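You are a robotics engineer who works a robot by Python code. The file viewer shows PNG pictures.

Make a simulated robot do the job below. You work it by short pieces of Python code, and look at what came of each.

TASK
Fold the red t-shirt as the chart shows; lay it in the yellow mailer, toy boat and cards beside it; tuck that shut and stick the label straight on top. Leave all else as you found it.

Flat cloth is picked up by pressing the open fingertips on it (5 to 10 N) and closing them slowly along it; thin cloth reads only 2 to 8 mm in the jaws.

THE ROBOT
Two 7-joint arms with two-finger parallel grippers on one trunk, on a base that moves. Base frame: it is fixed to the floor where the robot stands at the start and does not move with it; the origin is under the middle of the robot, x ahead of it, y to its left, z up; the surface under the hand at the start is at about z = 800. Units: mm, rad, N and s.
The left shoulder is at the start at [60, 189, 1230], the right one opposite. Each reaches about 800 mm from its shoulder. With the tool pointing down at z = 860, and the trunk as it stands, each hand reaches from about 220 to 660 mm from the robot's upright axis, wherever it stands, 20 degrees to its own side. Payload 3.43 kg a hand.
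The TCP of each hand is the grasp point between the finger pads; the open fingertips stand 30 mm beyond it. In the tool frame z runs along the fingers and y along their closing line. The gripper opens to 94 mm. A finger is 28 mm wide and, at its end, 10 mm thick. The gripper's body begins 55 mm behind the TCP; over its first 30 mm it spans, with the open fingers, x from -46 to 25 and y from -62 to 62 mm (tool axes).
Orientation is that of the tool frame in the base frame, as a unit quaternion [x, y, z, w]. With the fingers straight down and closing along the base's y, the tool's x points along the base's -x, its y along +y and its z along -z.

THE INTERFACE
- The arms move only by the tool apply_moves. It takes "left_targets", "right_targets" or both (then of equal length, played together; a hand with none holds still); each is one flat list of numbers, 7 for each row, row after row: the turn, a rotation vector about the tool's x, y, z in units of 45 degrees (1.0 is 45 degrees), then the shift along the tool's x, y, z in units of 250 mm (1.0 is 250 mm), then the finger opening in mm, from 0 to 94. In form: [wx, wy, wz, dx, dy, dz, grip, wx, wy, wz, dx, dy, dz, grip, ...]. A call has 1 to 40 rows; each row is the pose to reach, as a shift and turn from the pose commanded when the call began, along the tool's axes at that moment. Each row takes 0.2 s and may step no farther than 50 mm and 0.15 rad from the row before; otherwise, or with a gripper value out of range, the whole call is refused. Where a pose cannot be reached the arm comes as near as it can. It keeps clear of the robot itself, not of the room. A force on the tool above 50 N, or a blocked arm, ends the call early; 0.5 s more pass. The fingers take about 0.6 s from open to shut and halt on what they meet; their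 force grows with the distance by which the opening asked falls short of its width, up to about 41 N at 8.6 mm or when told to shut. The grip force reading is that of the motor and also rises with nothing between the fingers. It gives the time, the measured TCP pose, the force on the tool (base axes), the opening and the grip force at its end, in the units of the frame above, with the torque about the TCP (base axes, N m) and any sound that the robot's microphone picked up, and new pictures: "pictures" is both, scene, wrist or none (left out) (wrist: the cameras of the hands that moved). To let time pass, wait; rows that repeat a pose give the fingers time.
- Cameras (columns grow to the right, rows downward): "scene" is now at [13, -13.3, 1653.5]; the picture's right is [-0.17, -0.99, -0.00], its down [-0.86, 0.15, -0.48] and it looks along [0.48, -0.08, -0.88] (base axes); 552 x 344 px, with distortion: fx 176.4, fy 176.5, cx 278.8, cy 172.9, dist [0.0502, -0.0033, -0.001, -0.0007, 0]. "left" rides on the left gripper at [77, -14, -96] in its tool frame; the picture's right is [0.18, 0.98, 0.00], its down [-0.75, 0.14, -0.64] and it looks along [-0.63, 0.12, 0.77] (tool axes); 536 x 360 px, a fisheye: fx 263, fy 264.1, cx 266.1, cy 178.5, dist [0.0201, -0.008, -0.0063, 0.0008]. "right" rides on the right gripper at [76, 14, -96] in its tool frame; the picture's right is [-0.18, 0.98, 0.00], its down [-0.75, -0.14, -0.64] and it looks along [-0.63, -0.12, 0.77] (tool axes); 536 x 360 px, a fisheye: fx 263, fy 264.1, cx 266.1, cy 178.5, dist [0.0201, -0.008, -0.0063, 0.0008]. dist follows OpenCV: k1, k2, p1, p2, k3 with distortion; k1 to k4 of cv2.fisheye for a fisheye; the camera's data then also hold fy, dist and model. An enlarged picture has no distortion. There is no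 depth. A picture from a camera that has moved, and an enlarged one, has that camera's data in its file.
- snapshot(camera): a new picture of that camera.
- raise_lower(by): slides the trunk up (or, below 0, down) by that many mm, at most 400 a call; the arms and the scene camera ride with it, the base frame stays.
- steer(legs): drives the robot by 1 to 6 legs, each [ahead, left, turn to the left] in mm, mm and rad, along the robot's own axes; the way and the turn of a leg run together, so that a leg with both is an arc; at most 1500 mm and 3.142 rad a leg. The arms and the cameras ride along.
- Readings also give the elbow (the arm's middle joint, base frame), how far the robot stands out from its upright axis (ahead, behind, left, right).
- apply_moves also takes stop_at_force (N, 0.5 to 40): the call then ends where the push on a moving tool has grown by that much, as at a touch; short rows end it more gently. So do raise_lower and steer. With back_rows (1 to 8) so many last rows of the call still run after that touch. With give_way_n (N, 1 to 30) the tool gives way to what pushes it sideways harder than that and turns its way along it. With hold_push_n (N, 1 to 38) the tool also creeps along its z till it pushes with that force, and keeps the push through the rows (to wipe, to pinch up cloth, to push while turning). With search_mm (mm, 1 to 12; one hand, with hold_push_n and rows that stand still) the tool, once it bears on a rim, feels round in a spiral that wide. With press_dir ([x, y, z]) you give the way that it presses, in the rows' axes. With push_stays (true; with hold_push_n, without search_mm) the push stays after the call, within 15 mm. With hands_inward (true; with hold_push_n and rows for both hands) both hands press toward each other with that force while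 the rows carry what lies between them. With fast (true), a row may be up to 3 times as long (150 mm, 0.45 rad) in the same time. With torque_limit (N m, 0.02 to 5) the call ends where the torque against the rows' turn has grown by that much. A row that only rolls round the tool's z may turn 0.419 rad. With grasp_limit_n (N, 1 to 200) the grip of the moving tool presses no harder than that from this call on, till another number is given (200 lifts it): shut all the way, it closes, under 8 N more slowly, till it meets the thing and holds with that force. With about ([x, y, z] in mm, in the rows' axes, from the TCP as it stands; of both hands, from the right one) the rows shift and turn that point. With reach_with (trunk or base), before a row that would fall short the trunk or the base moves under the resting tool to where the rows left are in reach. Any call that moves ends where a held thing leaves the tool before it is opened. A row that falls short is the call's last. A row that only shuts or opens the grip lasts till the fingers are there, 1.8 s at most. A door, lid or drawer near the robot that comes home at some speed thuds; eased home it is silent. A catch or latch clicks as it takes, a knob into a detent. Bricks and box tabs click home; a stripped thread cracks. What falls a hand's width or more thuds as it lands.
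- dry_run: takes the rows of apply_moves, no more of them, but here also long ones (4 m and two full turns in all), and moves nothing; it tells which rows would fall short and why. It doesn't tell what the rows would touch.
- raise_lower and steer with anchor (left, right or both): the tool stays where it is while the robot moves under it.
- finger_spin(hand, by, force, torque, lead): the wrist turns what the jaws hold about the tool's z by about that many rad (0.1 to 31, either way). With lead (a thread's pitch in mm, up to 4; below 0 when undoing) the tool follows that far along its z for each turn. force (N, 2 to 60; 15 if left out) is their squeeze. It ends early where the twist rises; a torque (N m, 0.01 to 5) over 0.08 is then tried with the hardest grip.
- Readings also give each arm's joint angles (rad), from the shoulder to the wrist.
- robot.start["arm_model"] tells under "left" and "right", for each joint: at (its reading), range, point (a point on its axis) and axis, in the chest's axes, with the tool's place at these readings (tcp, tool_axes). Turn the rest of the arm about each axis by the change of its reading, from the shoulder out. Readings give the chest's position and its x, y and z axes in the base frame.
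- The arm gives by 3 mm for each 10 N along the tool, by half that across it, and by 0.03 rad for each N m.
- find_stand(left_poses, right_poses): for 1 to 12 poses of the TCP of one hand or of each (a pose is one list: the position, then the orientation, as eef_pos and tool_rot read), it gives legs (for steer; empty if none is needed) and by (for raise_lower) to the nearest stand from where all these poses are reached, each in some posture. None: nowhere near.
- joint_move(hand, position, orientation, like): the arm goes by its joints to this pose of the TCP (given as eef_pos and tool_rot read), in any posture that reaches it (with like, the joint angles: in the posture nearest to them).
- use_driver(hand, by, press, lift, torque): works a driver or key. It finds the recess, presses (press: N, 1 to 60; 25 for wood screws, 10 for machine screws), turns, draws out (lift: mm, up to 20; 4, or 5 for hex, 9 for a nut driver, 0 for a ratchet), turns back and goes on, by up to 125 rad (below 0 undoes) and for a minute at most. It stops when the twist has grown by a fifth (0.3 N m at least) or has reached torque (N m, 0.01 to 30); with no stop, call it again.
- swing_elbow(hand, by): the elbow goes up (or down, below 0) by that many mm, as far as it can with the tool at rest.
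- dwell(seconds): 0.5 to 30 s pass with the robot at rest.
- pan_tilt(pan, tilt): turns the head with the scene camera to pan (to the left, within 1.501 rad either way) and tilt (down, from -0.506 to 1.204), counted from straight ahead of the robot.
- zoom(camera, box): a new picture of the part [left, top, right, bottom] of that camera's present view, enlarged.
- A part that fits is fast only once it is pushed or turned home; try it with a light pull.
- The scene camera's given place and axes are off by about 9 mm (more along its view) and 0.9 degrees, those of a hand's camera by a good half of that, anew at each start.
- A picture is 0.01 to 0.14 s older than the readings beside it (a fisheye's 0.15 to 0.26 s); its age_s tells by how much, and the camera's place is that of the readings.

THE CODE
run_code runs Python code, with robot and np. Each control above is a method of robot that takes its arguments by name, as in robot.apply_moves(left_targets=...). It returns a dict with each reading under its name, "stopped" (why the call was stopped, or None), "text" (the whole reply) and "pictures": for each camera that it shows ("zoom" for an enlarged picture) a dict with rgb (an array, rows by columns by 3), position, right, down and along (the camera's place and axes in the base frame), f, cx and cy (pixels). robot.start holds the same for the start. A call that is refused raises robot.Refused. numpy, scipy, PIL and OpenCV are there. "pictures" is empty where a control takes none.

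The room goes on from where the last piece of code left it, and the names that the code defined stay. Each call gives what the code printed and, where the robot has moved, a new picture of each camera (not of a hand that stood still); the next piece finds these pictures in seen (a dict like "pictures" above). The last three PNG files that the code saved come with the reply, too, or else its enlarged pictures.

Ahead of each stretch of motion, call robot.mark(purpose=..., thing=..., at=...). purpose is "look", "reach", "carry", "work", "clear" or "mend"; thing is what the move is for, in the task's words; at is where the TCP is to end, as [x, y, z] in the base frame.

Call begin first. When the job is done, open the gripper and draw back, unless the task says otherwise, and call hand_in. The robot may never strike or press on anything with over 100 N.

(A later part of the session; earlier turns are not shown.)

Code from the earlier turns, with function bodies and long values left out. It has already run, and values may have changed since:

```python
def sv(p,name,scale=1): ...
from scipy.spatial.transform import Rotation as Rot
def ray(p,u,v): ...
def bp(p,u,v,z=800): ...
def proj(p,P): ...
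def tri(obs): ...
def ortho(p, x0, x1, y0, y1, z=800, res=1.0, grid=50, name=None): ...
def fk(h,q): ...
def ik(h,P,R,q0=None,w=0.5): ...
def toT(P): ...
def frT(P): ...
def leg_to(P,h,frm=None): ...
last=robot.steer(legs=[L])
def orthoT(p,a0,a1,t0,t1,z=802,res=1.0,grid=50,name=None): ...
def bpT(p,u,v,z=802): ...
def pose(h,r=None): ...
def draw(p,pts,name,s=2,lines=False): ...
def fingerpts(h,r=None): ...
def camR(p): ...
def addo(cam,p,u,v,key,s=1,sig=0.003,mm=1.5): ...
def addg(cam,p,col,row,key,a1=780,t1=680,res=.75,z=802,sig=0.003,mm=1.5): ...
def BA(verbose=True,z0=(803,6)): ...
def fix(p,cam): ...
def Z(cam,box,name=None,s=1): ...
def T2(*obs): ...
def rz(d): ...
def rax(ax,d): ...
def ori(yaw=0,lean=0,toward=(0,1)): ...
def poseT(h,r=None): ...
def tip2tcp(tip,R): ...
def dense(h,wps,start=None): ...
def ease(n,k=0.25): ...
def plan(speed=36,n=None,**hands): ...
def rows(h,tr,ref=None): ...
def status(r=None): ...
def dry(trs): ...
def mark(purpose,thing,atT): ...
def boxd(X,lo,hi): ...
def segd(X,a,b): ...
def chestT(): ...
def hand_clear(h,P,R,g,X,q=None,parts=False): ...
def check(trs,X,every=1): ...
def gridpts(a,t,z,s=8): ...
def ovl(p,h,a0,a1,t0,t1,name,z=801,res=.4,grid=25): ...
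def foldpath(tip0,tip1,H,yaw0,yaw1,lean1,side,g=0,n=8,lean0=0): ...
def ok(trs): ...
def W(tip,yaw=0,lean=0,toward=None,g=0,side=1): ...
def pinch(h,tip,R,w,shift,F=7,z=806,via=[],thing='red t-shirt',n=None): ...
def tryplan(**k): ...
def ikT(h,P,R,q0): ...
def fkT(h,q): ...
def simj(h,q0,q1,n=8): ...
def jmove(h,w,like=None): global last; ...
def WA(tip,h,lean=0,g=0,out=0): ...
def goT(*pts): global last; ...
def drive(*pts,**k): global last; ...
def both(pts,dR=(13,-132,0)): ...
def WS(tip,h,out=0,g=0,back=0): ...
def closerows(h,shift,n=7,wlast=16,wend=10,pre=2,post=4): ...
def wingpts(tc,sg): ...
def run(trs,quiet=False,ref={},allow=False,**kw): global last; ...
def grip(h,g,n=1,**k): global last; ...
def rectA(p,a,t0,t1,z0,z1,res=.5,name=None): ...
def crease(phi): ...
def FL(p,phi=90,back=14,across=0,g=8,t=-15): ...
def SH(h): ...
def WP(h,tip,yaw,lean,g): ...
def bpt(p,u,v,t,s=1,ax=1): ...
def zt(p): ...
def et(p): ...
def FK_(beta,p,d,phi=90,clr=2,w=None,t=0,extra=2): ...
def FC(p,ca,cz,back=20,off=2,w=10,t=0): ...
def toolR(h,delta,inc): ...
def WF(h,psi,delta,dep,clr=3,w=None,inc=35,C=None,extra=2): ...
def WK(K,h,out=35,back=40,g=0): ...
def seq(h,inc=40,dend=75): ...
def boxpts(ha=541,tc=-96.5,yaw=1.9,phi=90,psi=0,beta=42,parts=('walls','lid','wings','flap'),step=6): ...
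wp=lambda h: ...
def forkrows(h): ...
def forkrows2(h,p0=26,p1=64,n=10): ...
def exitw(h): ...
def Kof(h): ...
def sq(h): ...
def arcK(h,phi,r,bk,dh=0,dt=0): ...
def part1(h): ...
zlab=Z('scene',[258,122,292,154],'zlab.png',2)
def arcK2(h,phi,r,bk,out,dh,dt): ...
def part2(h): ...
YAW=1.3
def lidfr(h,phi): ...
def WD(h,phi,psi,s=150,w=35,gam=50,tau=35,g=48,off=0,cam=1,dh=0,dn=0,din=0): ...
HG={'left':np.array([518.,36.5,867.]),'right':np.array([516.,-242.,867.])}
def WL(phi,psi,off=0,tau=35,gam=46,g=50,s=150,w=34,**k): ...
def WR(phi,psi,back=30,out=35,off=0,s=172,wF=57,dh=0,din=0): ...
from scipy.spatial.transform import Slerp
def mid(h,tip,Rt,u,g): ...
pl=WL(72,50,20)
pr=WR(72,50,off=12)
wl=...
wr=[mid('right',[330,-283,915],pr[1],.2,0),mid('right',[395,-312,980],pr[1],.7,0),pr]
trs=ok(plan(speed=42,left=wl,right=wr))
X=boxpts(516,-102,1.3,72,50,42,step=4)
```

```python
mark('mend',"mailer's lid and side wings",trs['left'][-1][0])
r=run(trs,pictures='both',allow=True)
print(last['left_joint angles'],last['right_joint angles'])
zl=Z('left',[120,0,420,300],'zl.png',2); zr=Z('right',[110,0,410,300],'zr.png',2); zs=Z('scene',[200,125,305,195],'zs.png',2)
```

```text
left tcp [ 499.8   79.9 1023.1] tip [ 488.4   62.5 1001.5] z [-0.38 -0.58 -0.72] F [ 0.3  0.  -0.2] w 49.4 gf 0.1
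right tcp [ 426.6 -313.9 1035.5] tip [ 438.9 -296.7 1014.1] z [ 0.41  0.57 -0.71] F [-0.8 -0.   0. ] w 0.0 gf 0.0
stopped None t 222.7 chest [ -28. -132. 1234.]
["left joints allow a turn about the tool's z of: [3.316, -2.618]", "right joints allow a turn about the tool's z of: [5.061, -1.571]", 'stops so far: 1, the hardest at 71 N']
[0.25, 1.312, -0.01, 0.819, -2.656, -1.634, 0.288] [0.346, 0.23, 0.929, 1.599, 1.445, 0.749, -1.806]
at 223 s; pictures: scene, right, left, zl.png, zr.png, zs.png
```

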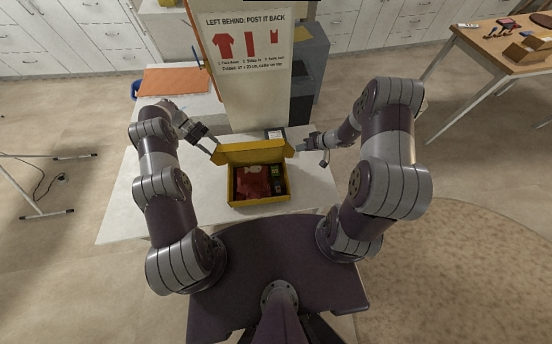

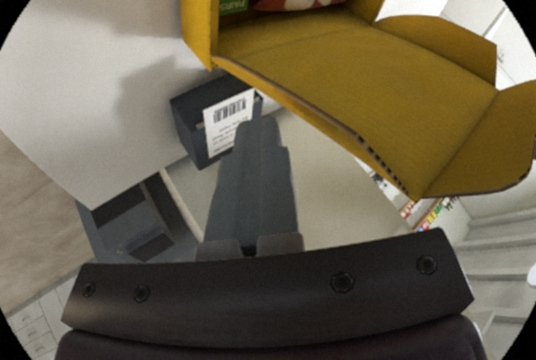

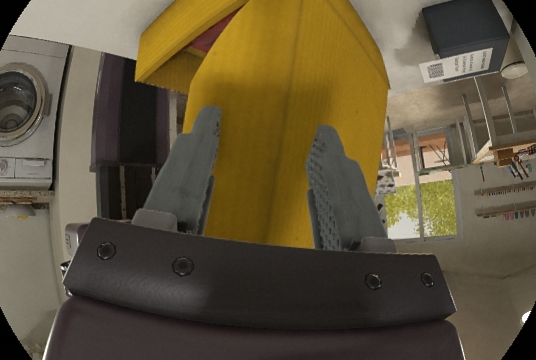

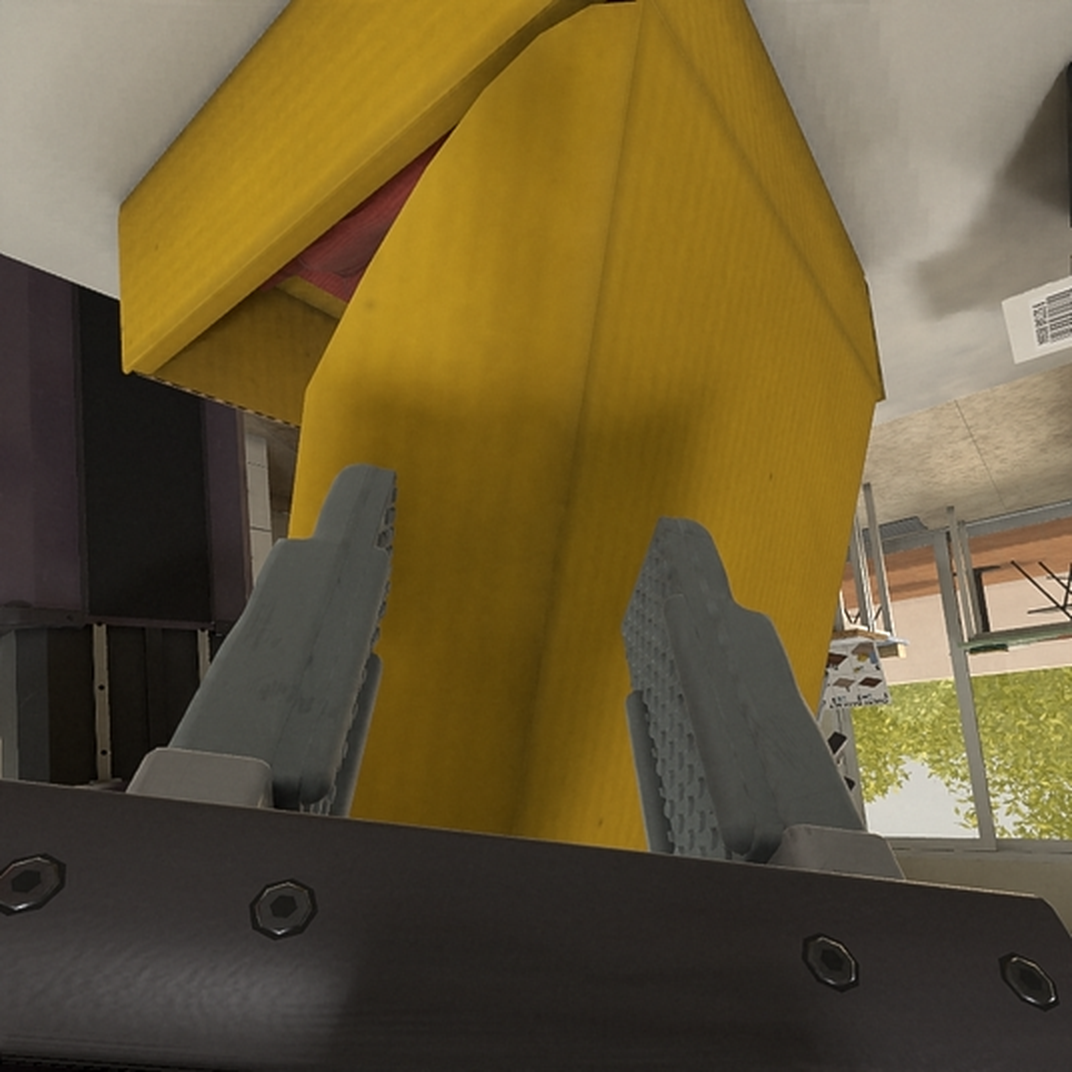

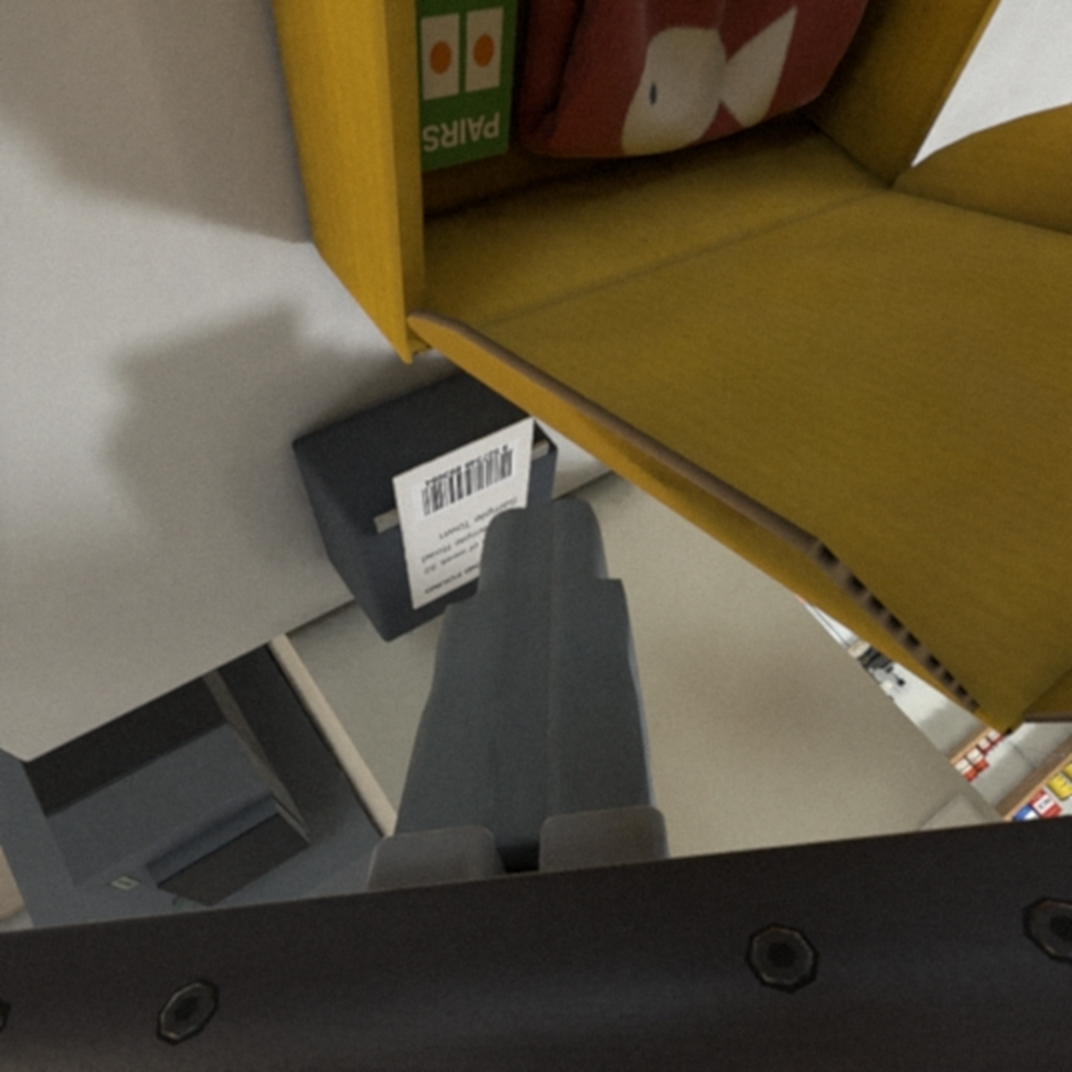

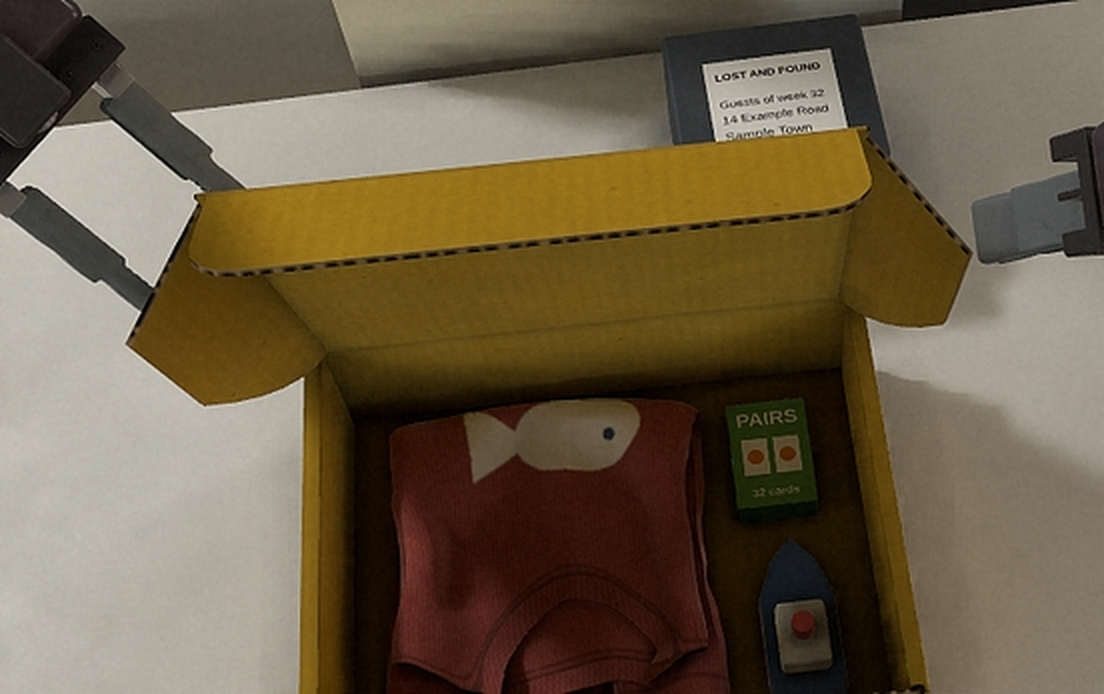

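```python
print('L knee',T2((zl,307,388,2),(zs,204,405,2)),'R tip',T2((zr,818,546,2),(zs,972,254,2)),'R top',T2((zr,1008,730,2),(zs,867,128,2)))
print('scene tips',bpt(zs,126,343,1046,2,2),bpt(zs,972,254,1047,2,2),'tops',bpt(zs,194,196,1088,2,2),bpt(zs,867,128,1088,2,2))
print('R finger',Kof('right'),bpt(zs,971,203,1026,2,2),bpt(zs,977,262,1012,2,2))
# left crease line seen by the left camera, cut with the lid's outer plane
us,un,ui=lidfr('left',72)
def cutp(p,u,v,P0,n,s=2):
    d=toT(ray(p,(u+.5)/s-.5,(v+.5)/s-.5)); o=toT(p['position']); return o+d*((P0-o)@n)/(d@n)
for u,v in[(642,10),(600,290),(568,500),(520,800),(877,400),(820,700)]:
    d=toT(ray(zl,(u+.5)/2-.5,(v+.5)/2-.5)); X=cutp(zl,u,v,HG['left']+1.5*un,un)-HG['left']; print((u,v),'s',round(X@us),'in',round(X@ui,1),'ray',(d/np.linalg.norm(d)@np.array([us,un,ui]).T).round(2))
print('label',T2((zr,393,479,2),(zlab,756,507,2)),T2((zr,533,418,2),(zlab,460,546,2)),T2((zl,1002,300,2),(zlab,460,546,2)),T2((zl,1013,363,2),(zlab,756,507,2)))
```

```text
L knee (array([438.,  75., 949.]), [0.2, 0.2]) R tip (array([ 403., -277., 1047.]), [1.5, 1.5]) R top (array([ 443., -237., 1089.]), [1.2, 1.2])
scene tips [ 410.6   77.4 1046. ] [ 401.7 -276.1 1047. ] tops [ 448.3   37.7 1088. ] [ 442.3 -236.4 1088. ]
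R finger [array([ 448.1, -288.5, 1026.1]), array([ 423.9, -288.5, 1012.1])] [ 443.6 -285.8 1026. ] [ 421.3 -285.3 1012. ]
(642, 10) s 11 in 0.5 ray [-0.62 -0.46  0.63]
(600, 290) s 71 in 2.0 ray [-0.4  -0.54  0.74]
(568, 500) s 119 in 3.1 ray [-0.15 -0.58  0.8 ]
(520, 800) s 194 in 3.7 ray [ 0.28 -0.56  0.78]
(877, 400) s 14 in 258.8 ray [-0.31 -0.23  0.92]
(820, 700) s 173 in 267.1 ray [ 0.07 -0.24  0.97]
label (array([ 569., -265.,  872.]), [3.0, 3.0]) (array([ 570., -189.,  870.]), [3.0, 3.0]) (array([ 567., -187.,  870.]), [0.1, 0.1]) (array([ 567., -263.,  870.]), [0.9, 0.9])
at 223 s; pictures: none, as the robot has not moved
```

```python
L=[WL(72,50,o) for o in(16,10,4)]+[WL(72,p) for p in(50,57,65,73,81,88,93,95)]
Rr=[WR(72,50,off=o) for o in(10,6,2)]+[WR(72,p,din=d) for p,d in((51,0),(58,0),(65,0),(72,0),(79,0),(85,.3),(90,.8),(93,.8))]
trs=ok({'left':L,'right':Rr})
mark('work',"mailer's side wings",trs['left'][-1][0])
r=run(trs,pictures='both',allow=True)
zl=Z('left',[120,0,420,300],'zl.png',2); zr=Z('right',[110,0,410,300],'zr.png',2); zs=Z('scene',[205,130,305,205],'zs.png',2)
```

```text
left tcp [ 477.7   42.1 1018.6] tip [466.4  24.7 996.9] z [-0.38 -0.58 -0.72] F [0.9 4.5 1.6] w 49.8 gf 1.3
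right tcp [ 413.4 -263.2 1030.9] tip [ 425.6 -246.1 1009.5] z [ 0.41  0.57 -0.71] F [-1.5 -3.3  0.1] w 0.0 gf 0.2
stopped None t 225.2 chest [ -28. -132. 1234.]
["left joints allow a turn about the tool's z of: [3.142, -2.618]", "right joints allow a turn about the tool's z of: [5.236, -1.571]", 'stops so far: 1, the hardest at 71 N']
at 225 s; pictures: scene, right, left, zl.png, zr.png, zs.png
```

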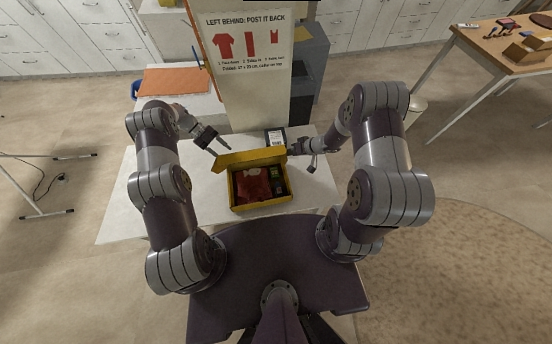

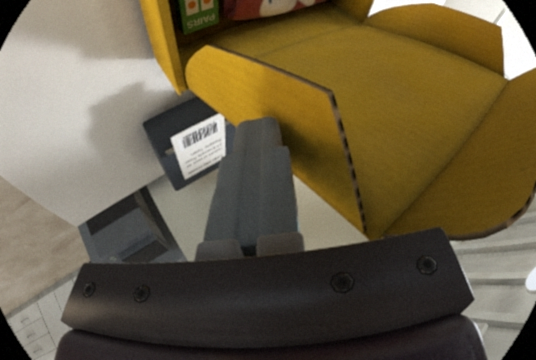

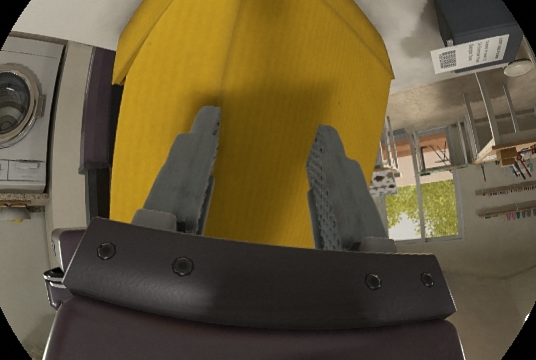

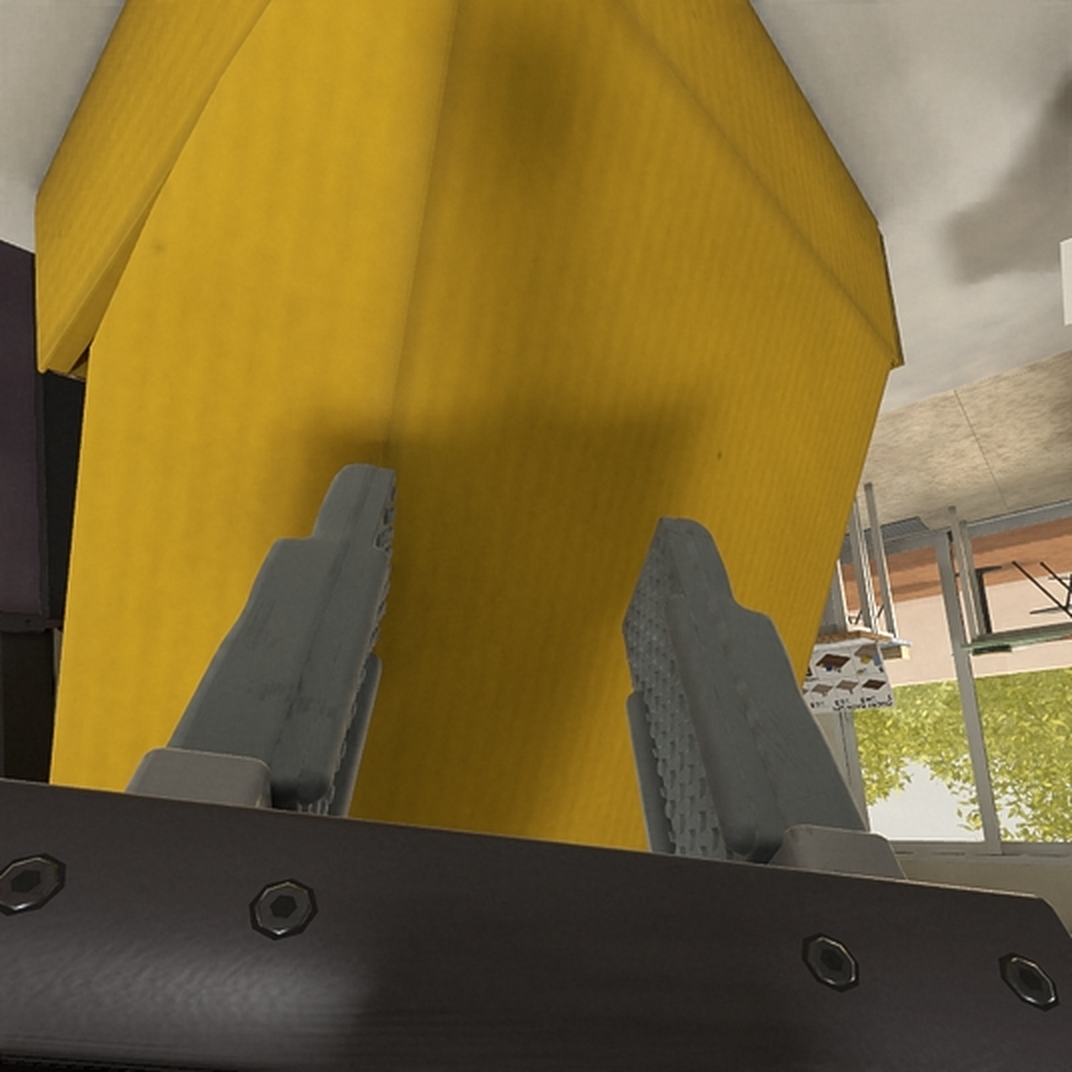

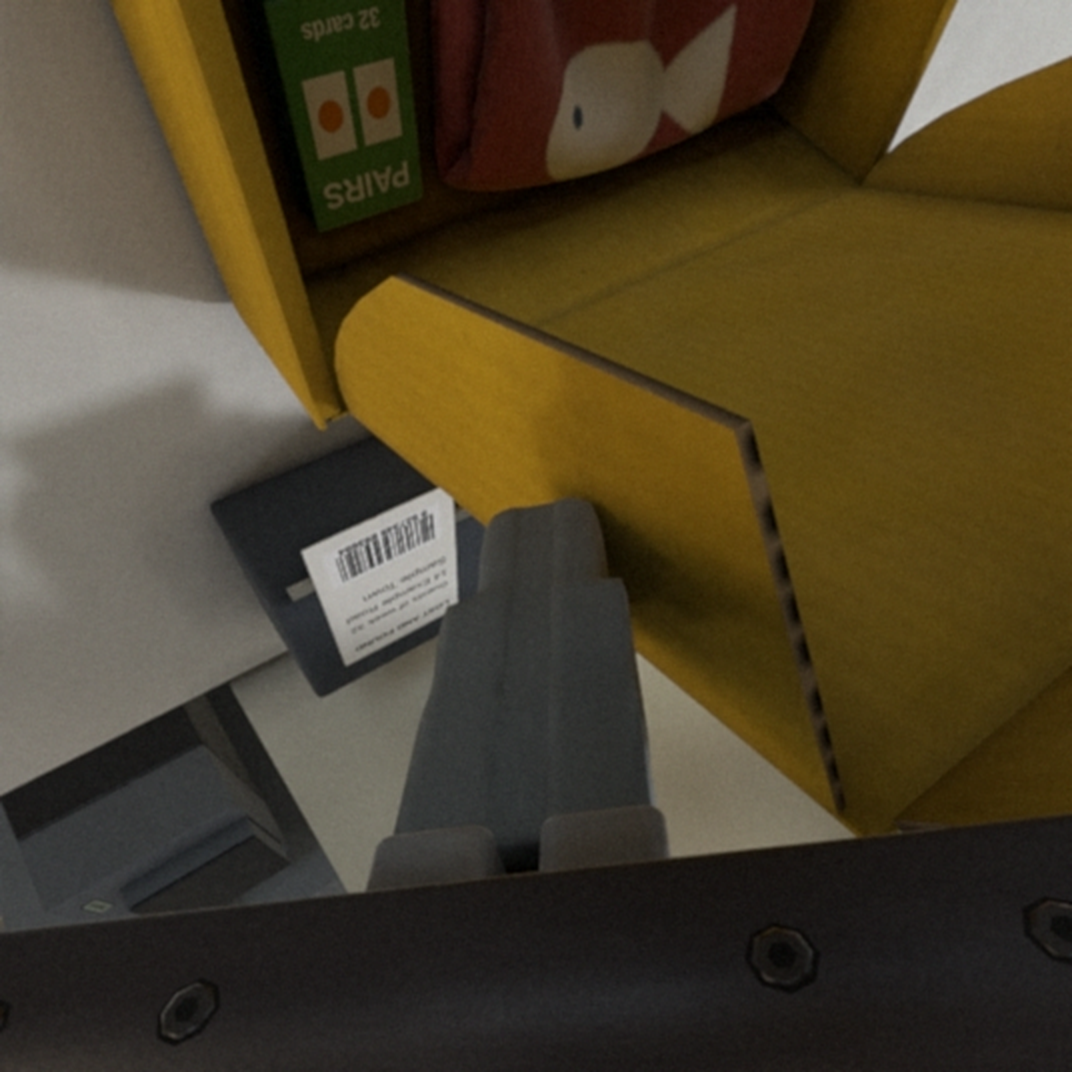

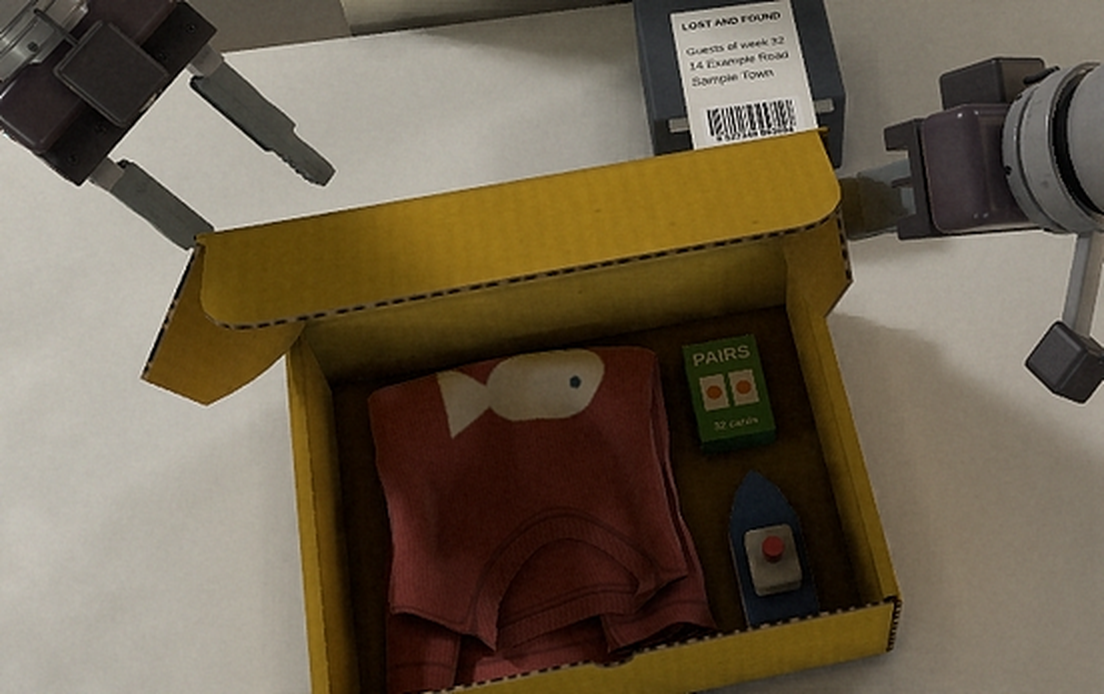

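```python
zs2=Z('scene',[215,150,305,220],'zs.png',2)
print('L knee',T2((zl,91,345,2),(zs,207,404,2)),'R tip',T2((zr,745,426,2),(zs,850,280,2)))
print('FL',T2((zl,42,371,2),(zs2,218,505,2)))
print('hinge',bpt(zs,302,322,868,2,2),bpt(zs,785,262,868,2,2))
for z in(1078,1084): print('tops',bpt(zs,196,237,z,2,2),bpt(zs,826,128,z,2,2))
print('L tip',bpt(zs,141,377,1036,2,2), Kof('right'))
```

```text
L knee (array([400.,  77., 942.]), [1.1, 1.1]) R tip (array([ 372., -239., 1030.]), [1.6, 1.6])
FL (array([284.,  52., 889.]), [0.3, 0.3])
hinge [488.9  45.9 868. ] [ 488.  -228.5  868. ]
tops [ 402.5   40.3 1078. ] [ 419.6 -233.7 1078. ]
tops [ 398.1   38.4 1084. ] [ 415.1 -232.7 1084. ]
L tip [ 362.8   75.8 1036. ] [array([ 434.9, -237.9, 1021.3]), array([ 410.6, -238. , 1007.4])]
at 225 s; pictures: zs.png
```

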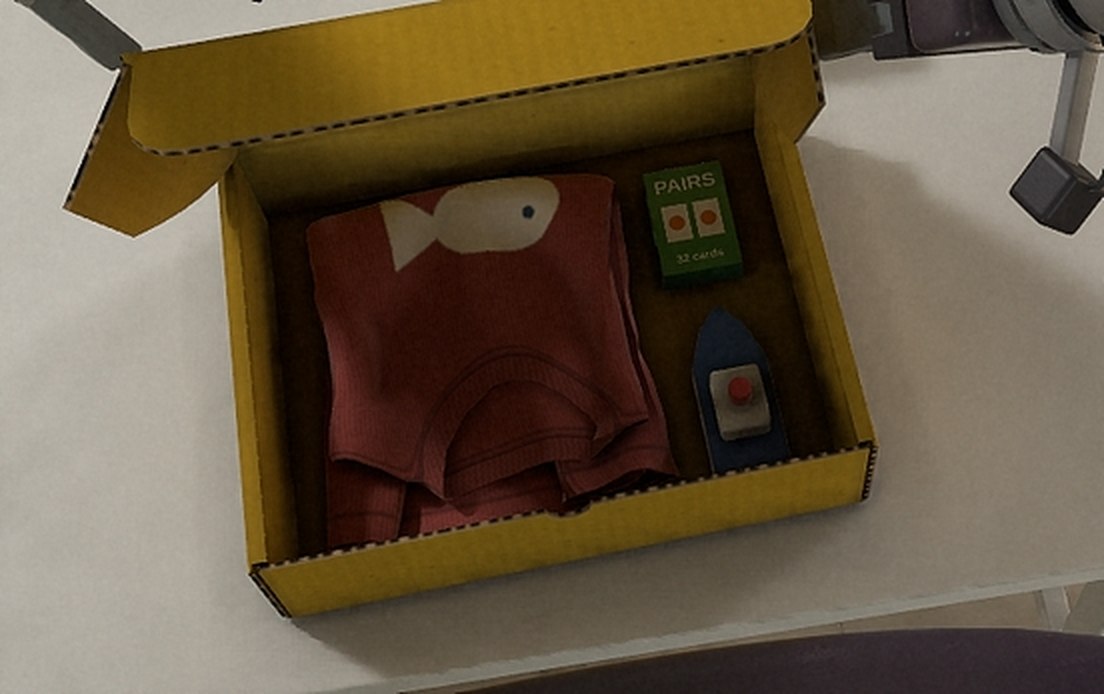

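```python
FLc=bpt(zs2,251,567,868,2,2); FRc=bpt(zs2,876,443,868,2,2); print(FLc,FRc,np.degrees(np.arctan2(FLc[0]-FRc[0],FLc[1]-FRc[1])),T2((zl,42,371,2),(zs2,251,567,2)))
print('bottom',bpt(zs2,288,617,799,2,2),bpt(zs2,868,500,799,2,2))
print('table edge',bpt(zs2,300,693,799,2,2),bpt(zs2,1100,567,799,2,2))
```

```text
[259.5  42.8 868. ] [ 276.2 -255.   868. ] -3.209665564274092 (array([257.,  42., 874.]), [1.1, 1.1])
bottom [255.4  41.1 799. ] [ 272.  -255.2  799. ]
table edge [216.7  36.5 799. ] [ 219.6 -364.3  799. ]
at 225 s; pictures: none, as the robot has not moved
```

```python
YAW=-3.2
HG={'left':np.array([492.,44.5,867.]),'right':np.array([510.,-234.,867.])}
def WLe(phi,psi,off=0,gam=80,tau=35,g=64,s=150,inn=6,din=0,dn=0,dh=0):
    "lower finger's end on the left wing's edge; its pad corner lies inn mm inside the edge"
    us,un,ui=lidfr('left',phi); ga,ta,ps=np.radians([gam,tau,psi])
    u=-np.cos(ga)*un+np.sin(ga)*ui; yu=np.sin(ga)*un+np.cos(ga)*ui
    z=np.cos(ta)*u-np.sin(ta)*us; xl=np.cos(ta)*us+np.sin(ta)*u; x=-xl
    R=np.stack([x,np.cross(z,x),z],1)
    f=np.clip((psi-(gam-5))/10,0,1)
    L=HG['left']+[dh,0,0]+s*us+(dn-63*np.sin(ps))*un+(din-63*np.cos(ps)-off)*ui+inn*((1-f)*yu+f*(np.sin(ps)*un+np.cos(ps)*ui))
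    return (L+g/2*yu-14*xl-30*z,R,g)
def WRe(phi,psi,back=26,out=35,off=0,s=176,inn=21,din=0,dh=0):
    us,un,ui=lidfr('right',phi); ps=np.radians(min(psi,90))
    K=HG['right']+[dh,0,0]+s*us+(-63*np.sin(ps)+inn)*un+(-63*np.cos(ps)-off+din+(63-inn)*np.tan(np.radians(max(0,psi-90))))*ui
    P,R,g=WK(K,'right',out,back,0); Ry=rz(-YAW); return (K+Ry@(P-K),Ry@R,g)
pl=WLe(70,50,16); pr=WRe(70,50,off=15)
P,R=poseT('left'); tl=P+30*R[:,2]; Pr,Rr_=poseT('right'); tr_=Pr+30*Rr_[:,2]
print(tl,pl[0]+30*pl[1][:,2],tr_,pr[0]+30*pr[1][:,2])
wl=[(P+[1,4,0],R,50),mid('left',tl+[2,32,0],pl[1],.3,55),mid('left',tl+[-12,58,-2],pl[1],.7,62),pl]
wr=[(Pr+[3,-16,1],Rr_,0),mid('right',tr_+[0,-40,0],pr[1],.5,0),pr]
trs=ok(plan(speed=24,left=wl,right=wr)); print(len(trs['left']))
X=boxpts(499,-93,-3.2,70,50,42,step=4); check(trs,X,1)
for h,ws in(('left',[(WLe(70,50),70,50),(WLe(70,70),70,70),(WLe(70,93),70,90),(WLe(50,93,gam=58,g=64,inn=10),50,90),(WLe(22,93,gam=48,tau=25,g=60,inn=19),22,90)]),
            ('right',[(WRe(70,50),70,50),(WRe(70,70),70,70),(WRe(70,93),70,90),(WRe(50,93,22),50,90),(WRe(22,93,12),22,90)])):
    q=np.array(last[h+'_joint angles'])
    for x,ph,ps in ws:
        q,e,er=ikT(h,x[0],x[1],q)
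        X=boxpts(499,-93,-3.2,ph,ps,42,step=4); m=hand_clear(h,x[0],x[1],x[2],X,q,True)
        print(h,ph,ps,(x[0]+30*x[1][:,2]).round(0),x[1][:,2].round(2),'err',round(e,1),q.round(2),{k:round(v) for k,v in m.items()})
```

```text
[466.44598325  24.74805375 996.90411486] [432.60608486  99.07470106 993.94744225] [ 425.61223976 -246.13333488 1009.46226517] [ 417.82357236 -302.94006058 1011.76969165]
12
left [(0, 'f2'), (6, 'f2'), (11, 'f2'), (15, 'f2'), (17, 'f2'), (18, 'f2'), (18, 'f2'), (17, 'f2'), (15, 'f2'), (13, 'f2'), (14, 'f2'), (14, 'f2')] q [ 0.54  0.9   0.32  1.44 -2.22 -1.19  0.05]
right [(0, 'f1'), (0, 'f1'), (0, 'f1'), (0, 'f1'), (0, 'f1'), (0, 'f1'), (0, 'f1'), (4, 'f1'), (7, 'f1'), (12, 'f1'), (15, 'f1'), (17, 'f1')] q [ 0.38  0.26  0.88  1.62  1.29  0.78 -1.71]
left 70 50 [433.  83. 994.] [ 0.11 -0.8  -0.59] err 0.0 [ 0.51  0.88  0.34  1.46 -2.19 -1.17  0.04] {'f1': 35, 'f2': 0, 'f1b': 51, 'f2b': 18, 'body': 55, 'cam': 132, 'wrist': 107, 'fore': 165}
left 70 70 [424.  64. 990.] [ 0.11 -0.8  -0.59] err 0.0 [ 0.48  0.84  0.37  1.52 -2.14 -1.13 -0.01] {'f1': 13, 'f2': 0, 'f1b': 31, 'f2b': 18, 'body': 54, 'cam': 133, 'wrist': 104, 'fore': 162}
left 70 90 [422.  40. 989.] [ 0.11 -0.8  -0.59] err 0.0 [ 0.43  0.81  0.4   1.57 -2.08 -1.09 -0.03] {'f1': 7, 'f2': 0, 'f1b': 11, 'f2b': 15, 'body': 37, 'cam': 121, 'wrist': 88, 'fore': 145}
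left 50 90 [387.  26. 959.] [ 0.07 -0.69 -0.72] err 0.0 [ 0.36  0.67  0.55  1.65 -2.06 -0.87 -0.56] {'f1': 3, 'f2': 0, 'f1b': 13, 'f2b': 12, 'body': 20, 'cam': 103, 'wrist': 70, 'fore': 127}
left 22 90 [359.  19. 902.] [ 0.2  -0.66 -0.72] err 0.0 [ 0.39  0.61  0.9   1.56 -1.74 -0.78 -1.36] {'f1': 3, 'f2': 0, 'f1b': 17, 'f2b': 13, 'body': 32, 'cam': 102, 'wrist': 81, 'fore': 138}
right 70 50 [ 417. -288. 1012.] [ 0.33  0.59 -0.74] err 0.0 [ 0.34  0.24  0.9   1.63  1.33  0.76 -1.72] {'f1': 2, 'f2': 10, 'f1b': 11, 'f2b': 24, 'body': 60, 'cam': 103, 'wrist': 102, 'fore': 158}
right 70 70 [ 406. -270. 1008.] [ 0.33  0.59 -0.74] err 0.0 [ 0.3   0.19  0.95  1.66  1.41  0.74 -1.77] {'f1': 3, 'f2': 10, 'f1b': 12, 'f2b': 25, 'body': 44, 'cam': 103, 'wrist': 92, 'fore': 142}
right 70 90 [ 401. -246. 1007.] [ 0.33  0.59 -0.74] err 0.0 [ 0.22  0.15  0.99  1.68  1.49  0.71 -1.8 ] {'f1': 0, 'f2': 8, 'f1b': 10, 'f2b': 23, 'body': 21, 'cam': 91, 'wrist': 69, 'fore': 122}
right 50 90 [ 354. -249.  964.] [ 0.27  0.59 -0.76] err 0.0 [ 0.26  0.16  1.11  1.69  1.55  0.7  -1.92] {'f1': 0, 'f2': 8, 'f1b': 10, 'f2b': 23, 'body': 21, 'cam': 62, 'wrist': 72, 'fore': 125}
right 22 90 [ 319. -251.  885.] [ 0.14  0.58 -0.8 ] err 0.0 [ 0.26  0.43  1.14  1.55  1.52  0.64 -1.89] {'f1': 0, 'f2': 8, 'f1b': 10, 'f2b': 23, 'body': 33, 'cam': 72, 'wrist': 79, 'fore': 139}
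at 225 s; pictures: scene
```

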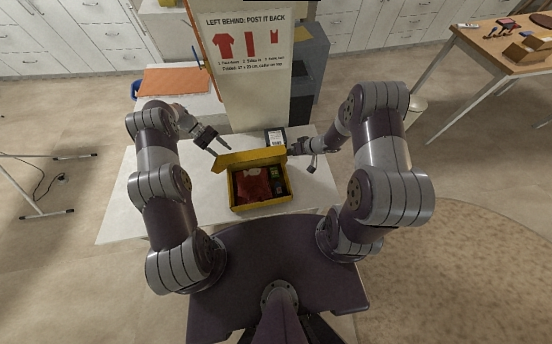

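```python
wr=[(Pr+[4,-16,1],Rr_,0),mid('right',tr_+[4,-42,1],pr[1],.5,0),pr]
trs=ok(plan(speed=24,left=wl,right=wr))
mark('mend',"mailer's side wings",trs['left'][-1][0])
r=run(trs,pictures='both',allow=True)
zl=Z('left',[100,0,400,300],'zl.png',2); zr=Z('right',[110,0,410,300],'zr.png',2); zs=Z('scene',[195,130,315,220],'zs.png',2)
```

```text
left tcp [ 429.2  121.2 1010.7] tip [432.5  97.  993.2] z [ 0.11 -0.81 -0.58] F [ 0.1 -0.1 -0.3] w 65.0 gf 0.0
right tcp [ 408.3 -320.8 1033.9] tip [ 418.4 -302.9 1012. ] z [ 0.34  0.6  -0.73] F [-0.3  0.3  0.1] w 0.0 gf 0.0
stopped None t 227.9 chest [ -28. -132. 1234.]
["left joints allow a turn about the tool's z of: [3.142, -2.967]", "right joints allow a turn about the tool's z of: [4.887, -1.571]", 'stops so far: 1, the hardest at 71 N']
at 228 s; pictures: scene, right, left, zl.png, zr.png, zs.png
```

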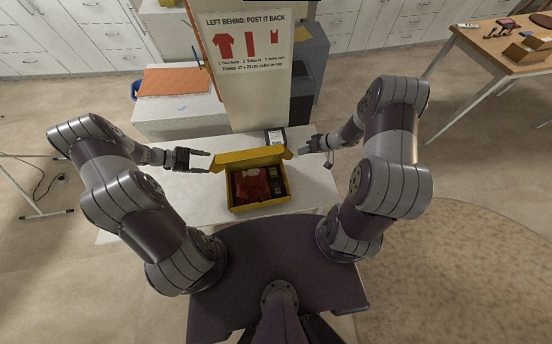

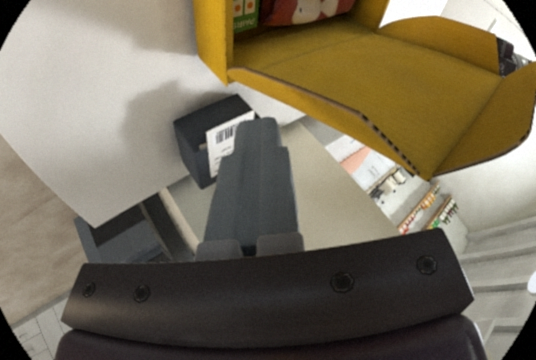

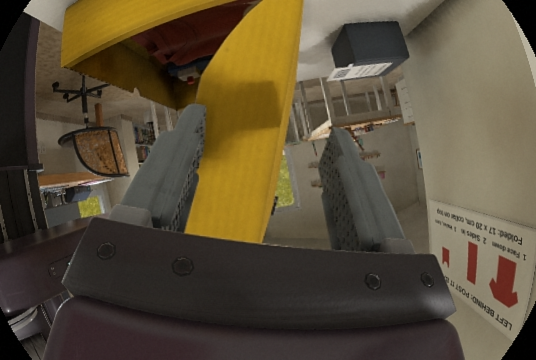

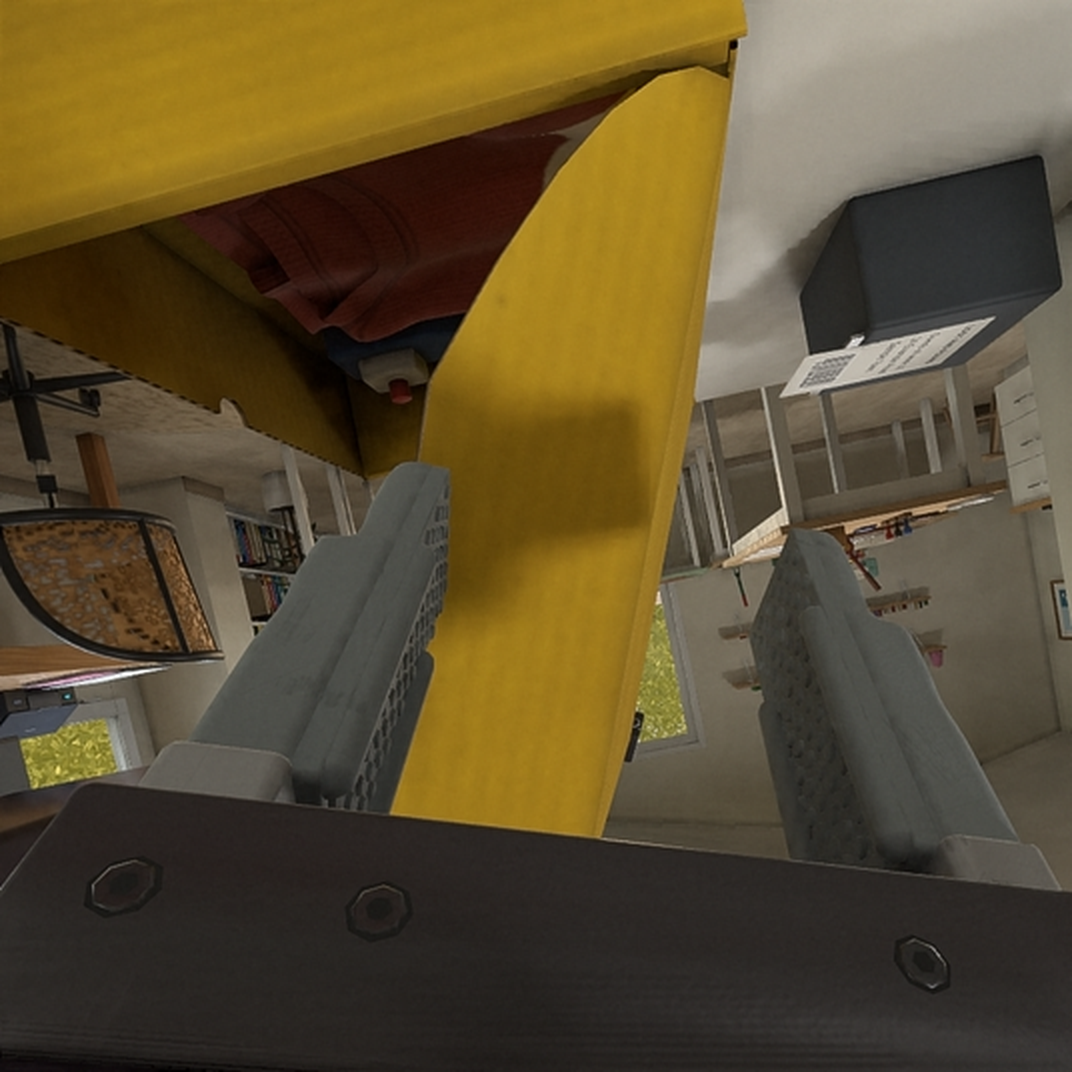

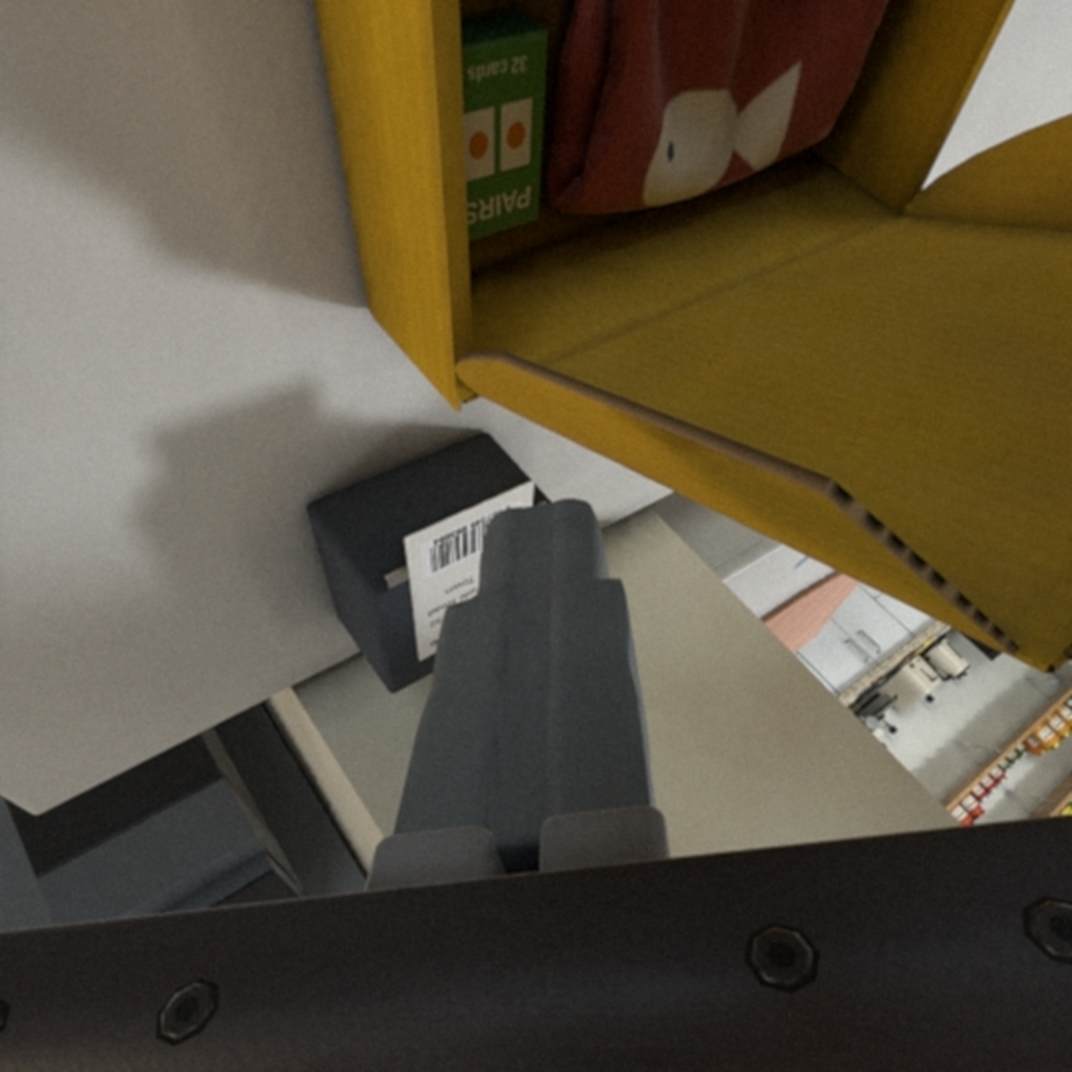

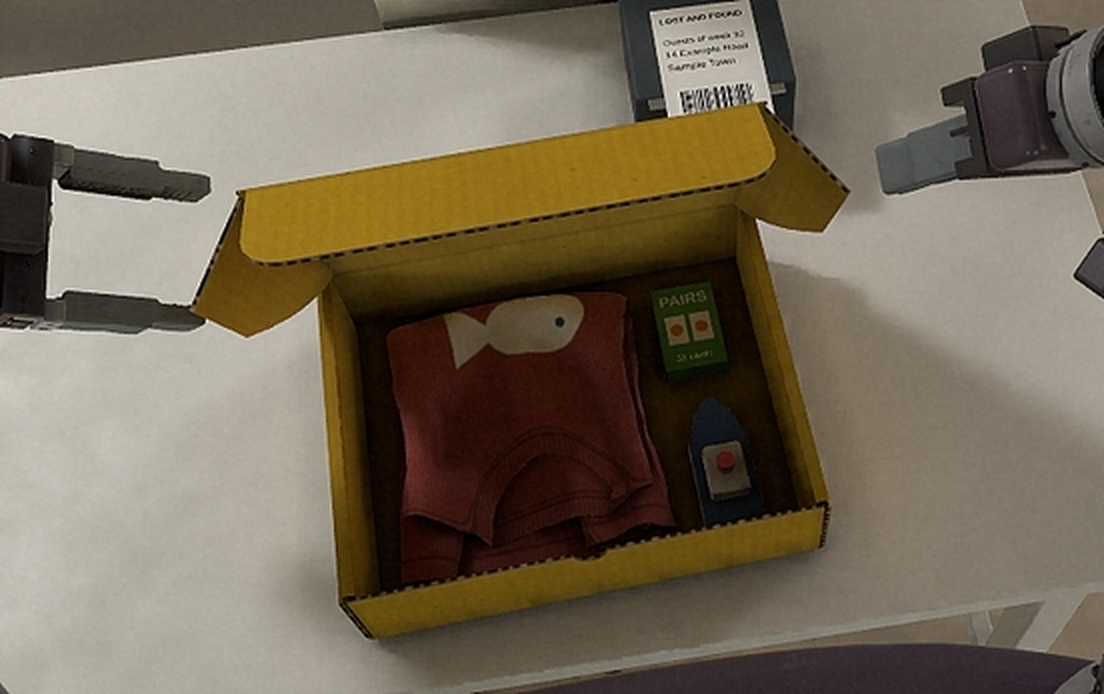

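```python
za=Z('scene',[198,145,238,180],'za.png',2); zb=Z('scene',[272,135,312,170],'zb.png',2)
print('front',bpt(zs,339,600,868,2,2),bpt(zs,830,503,868,2,2))
print('L knee',T2((zl,427,388,2),(zs,249,336,2)),'R tip',T2((zr,832,484,2),(zs,851,190,2)),'R top',T2((zr,1047,671,2),(zs,764,102,2)))
print('hinge L',T2((zl,745,33,2),(zs,318,272,2)))
```

```text
front [258.   51.7 868. ] [ 274.4 -247.6  868. ]
L knee (array([400.,  83., 946.]), [0.1, 0.1]) R tip (array([ 388., -269., 1038.]), [0.2, 0.2]) R top (array([ 421., -226., 1083.]), [1.3, 1.3])
hinge L (array([487.,  61., 871.]), [0.6, 0.6])
at 228 s; pictures: za.png, zb.png
```

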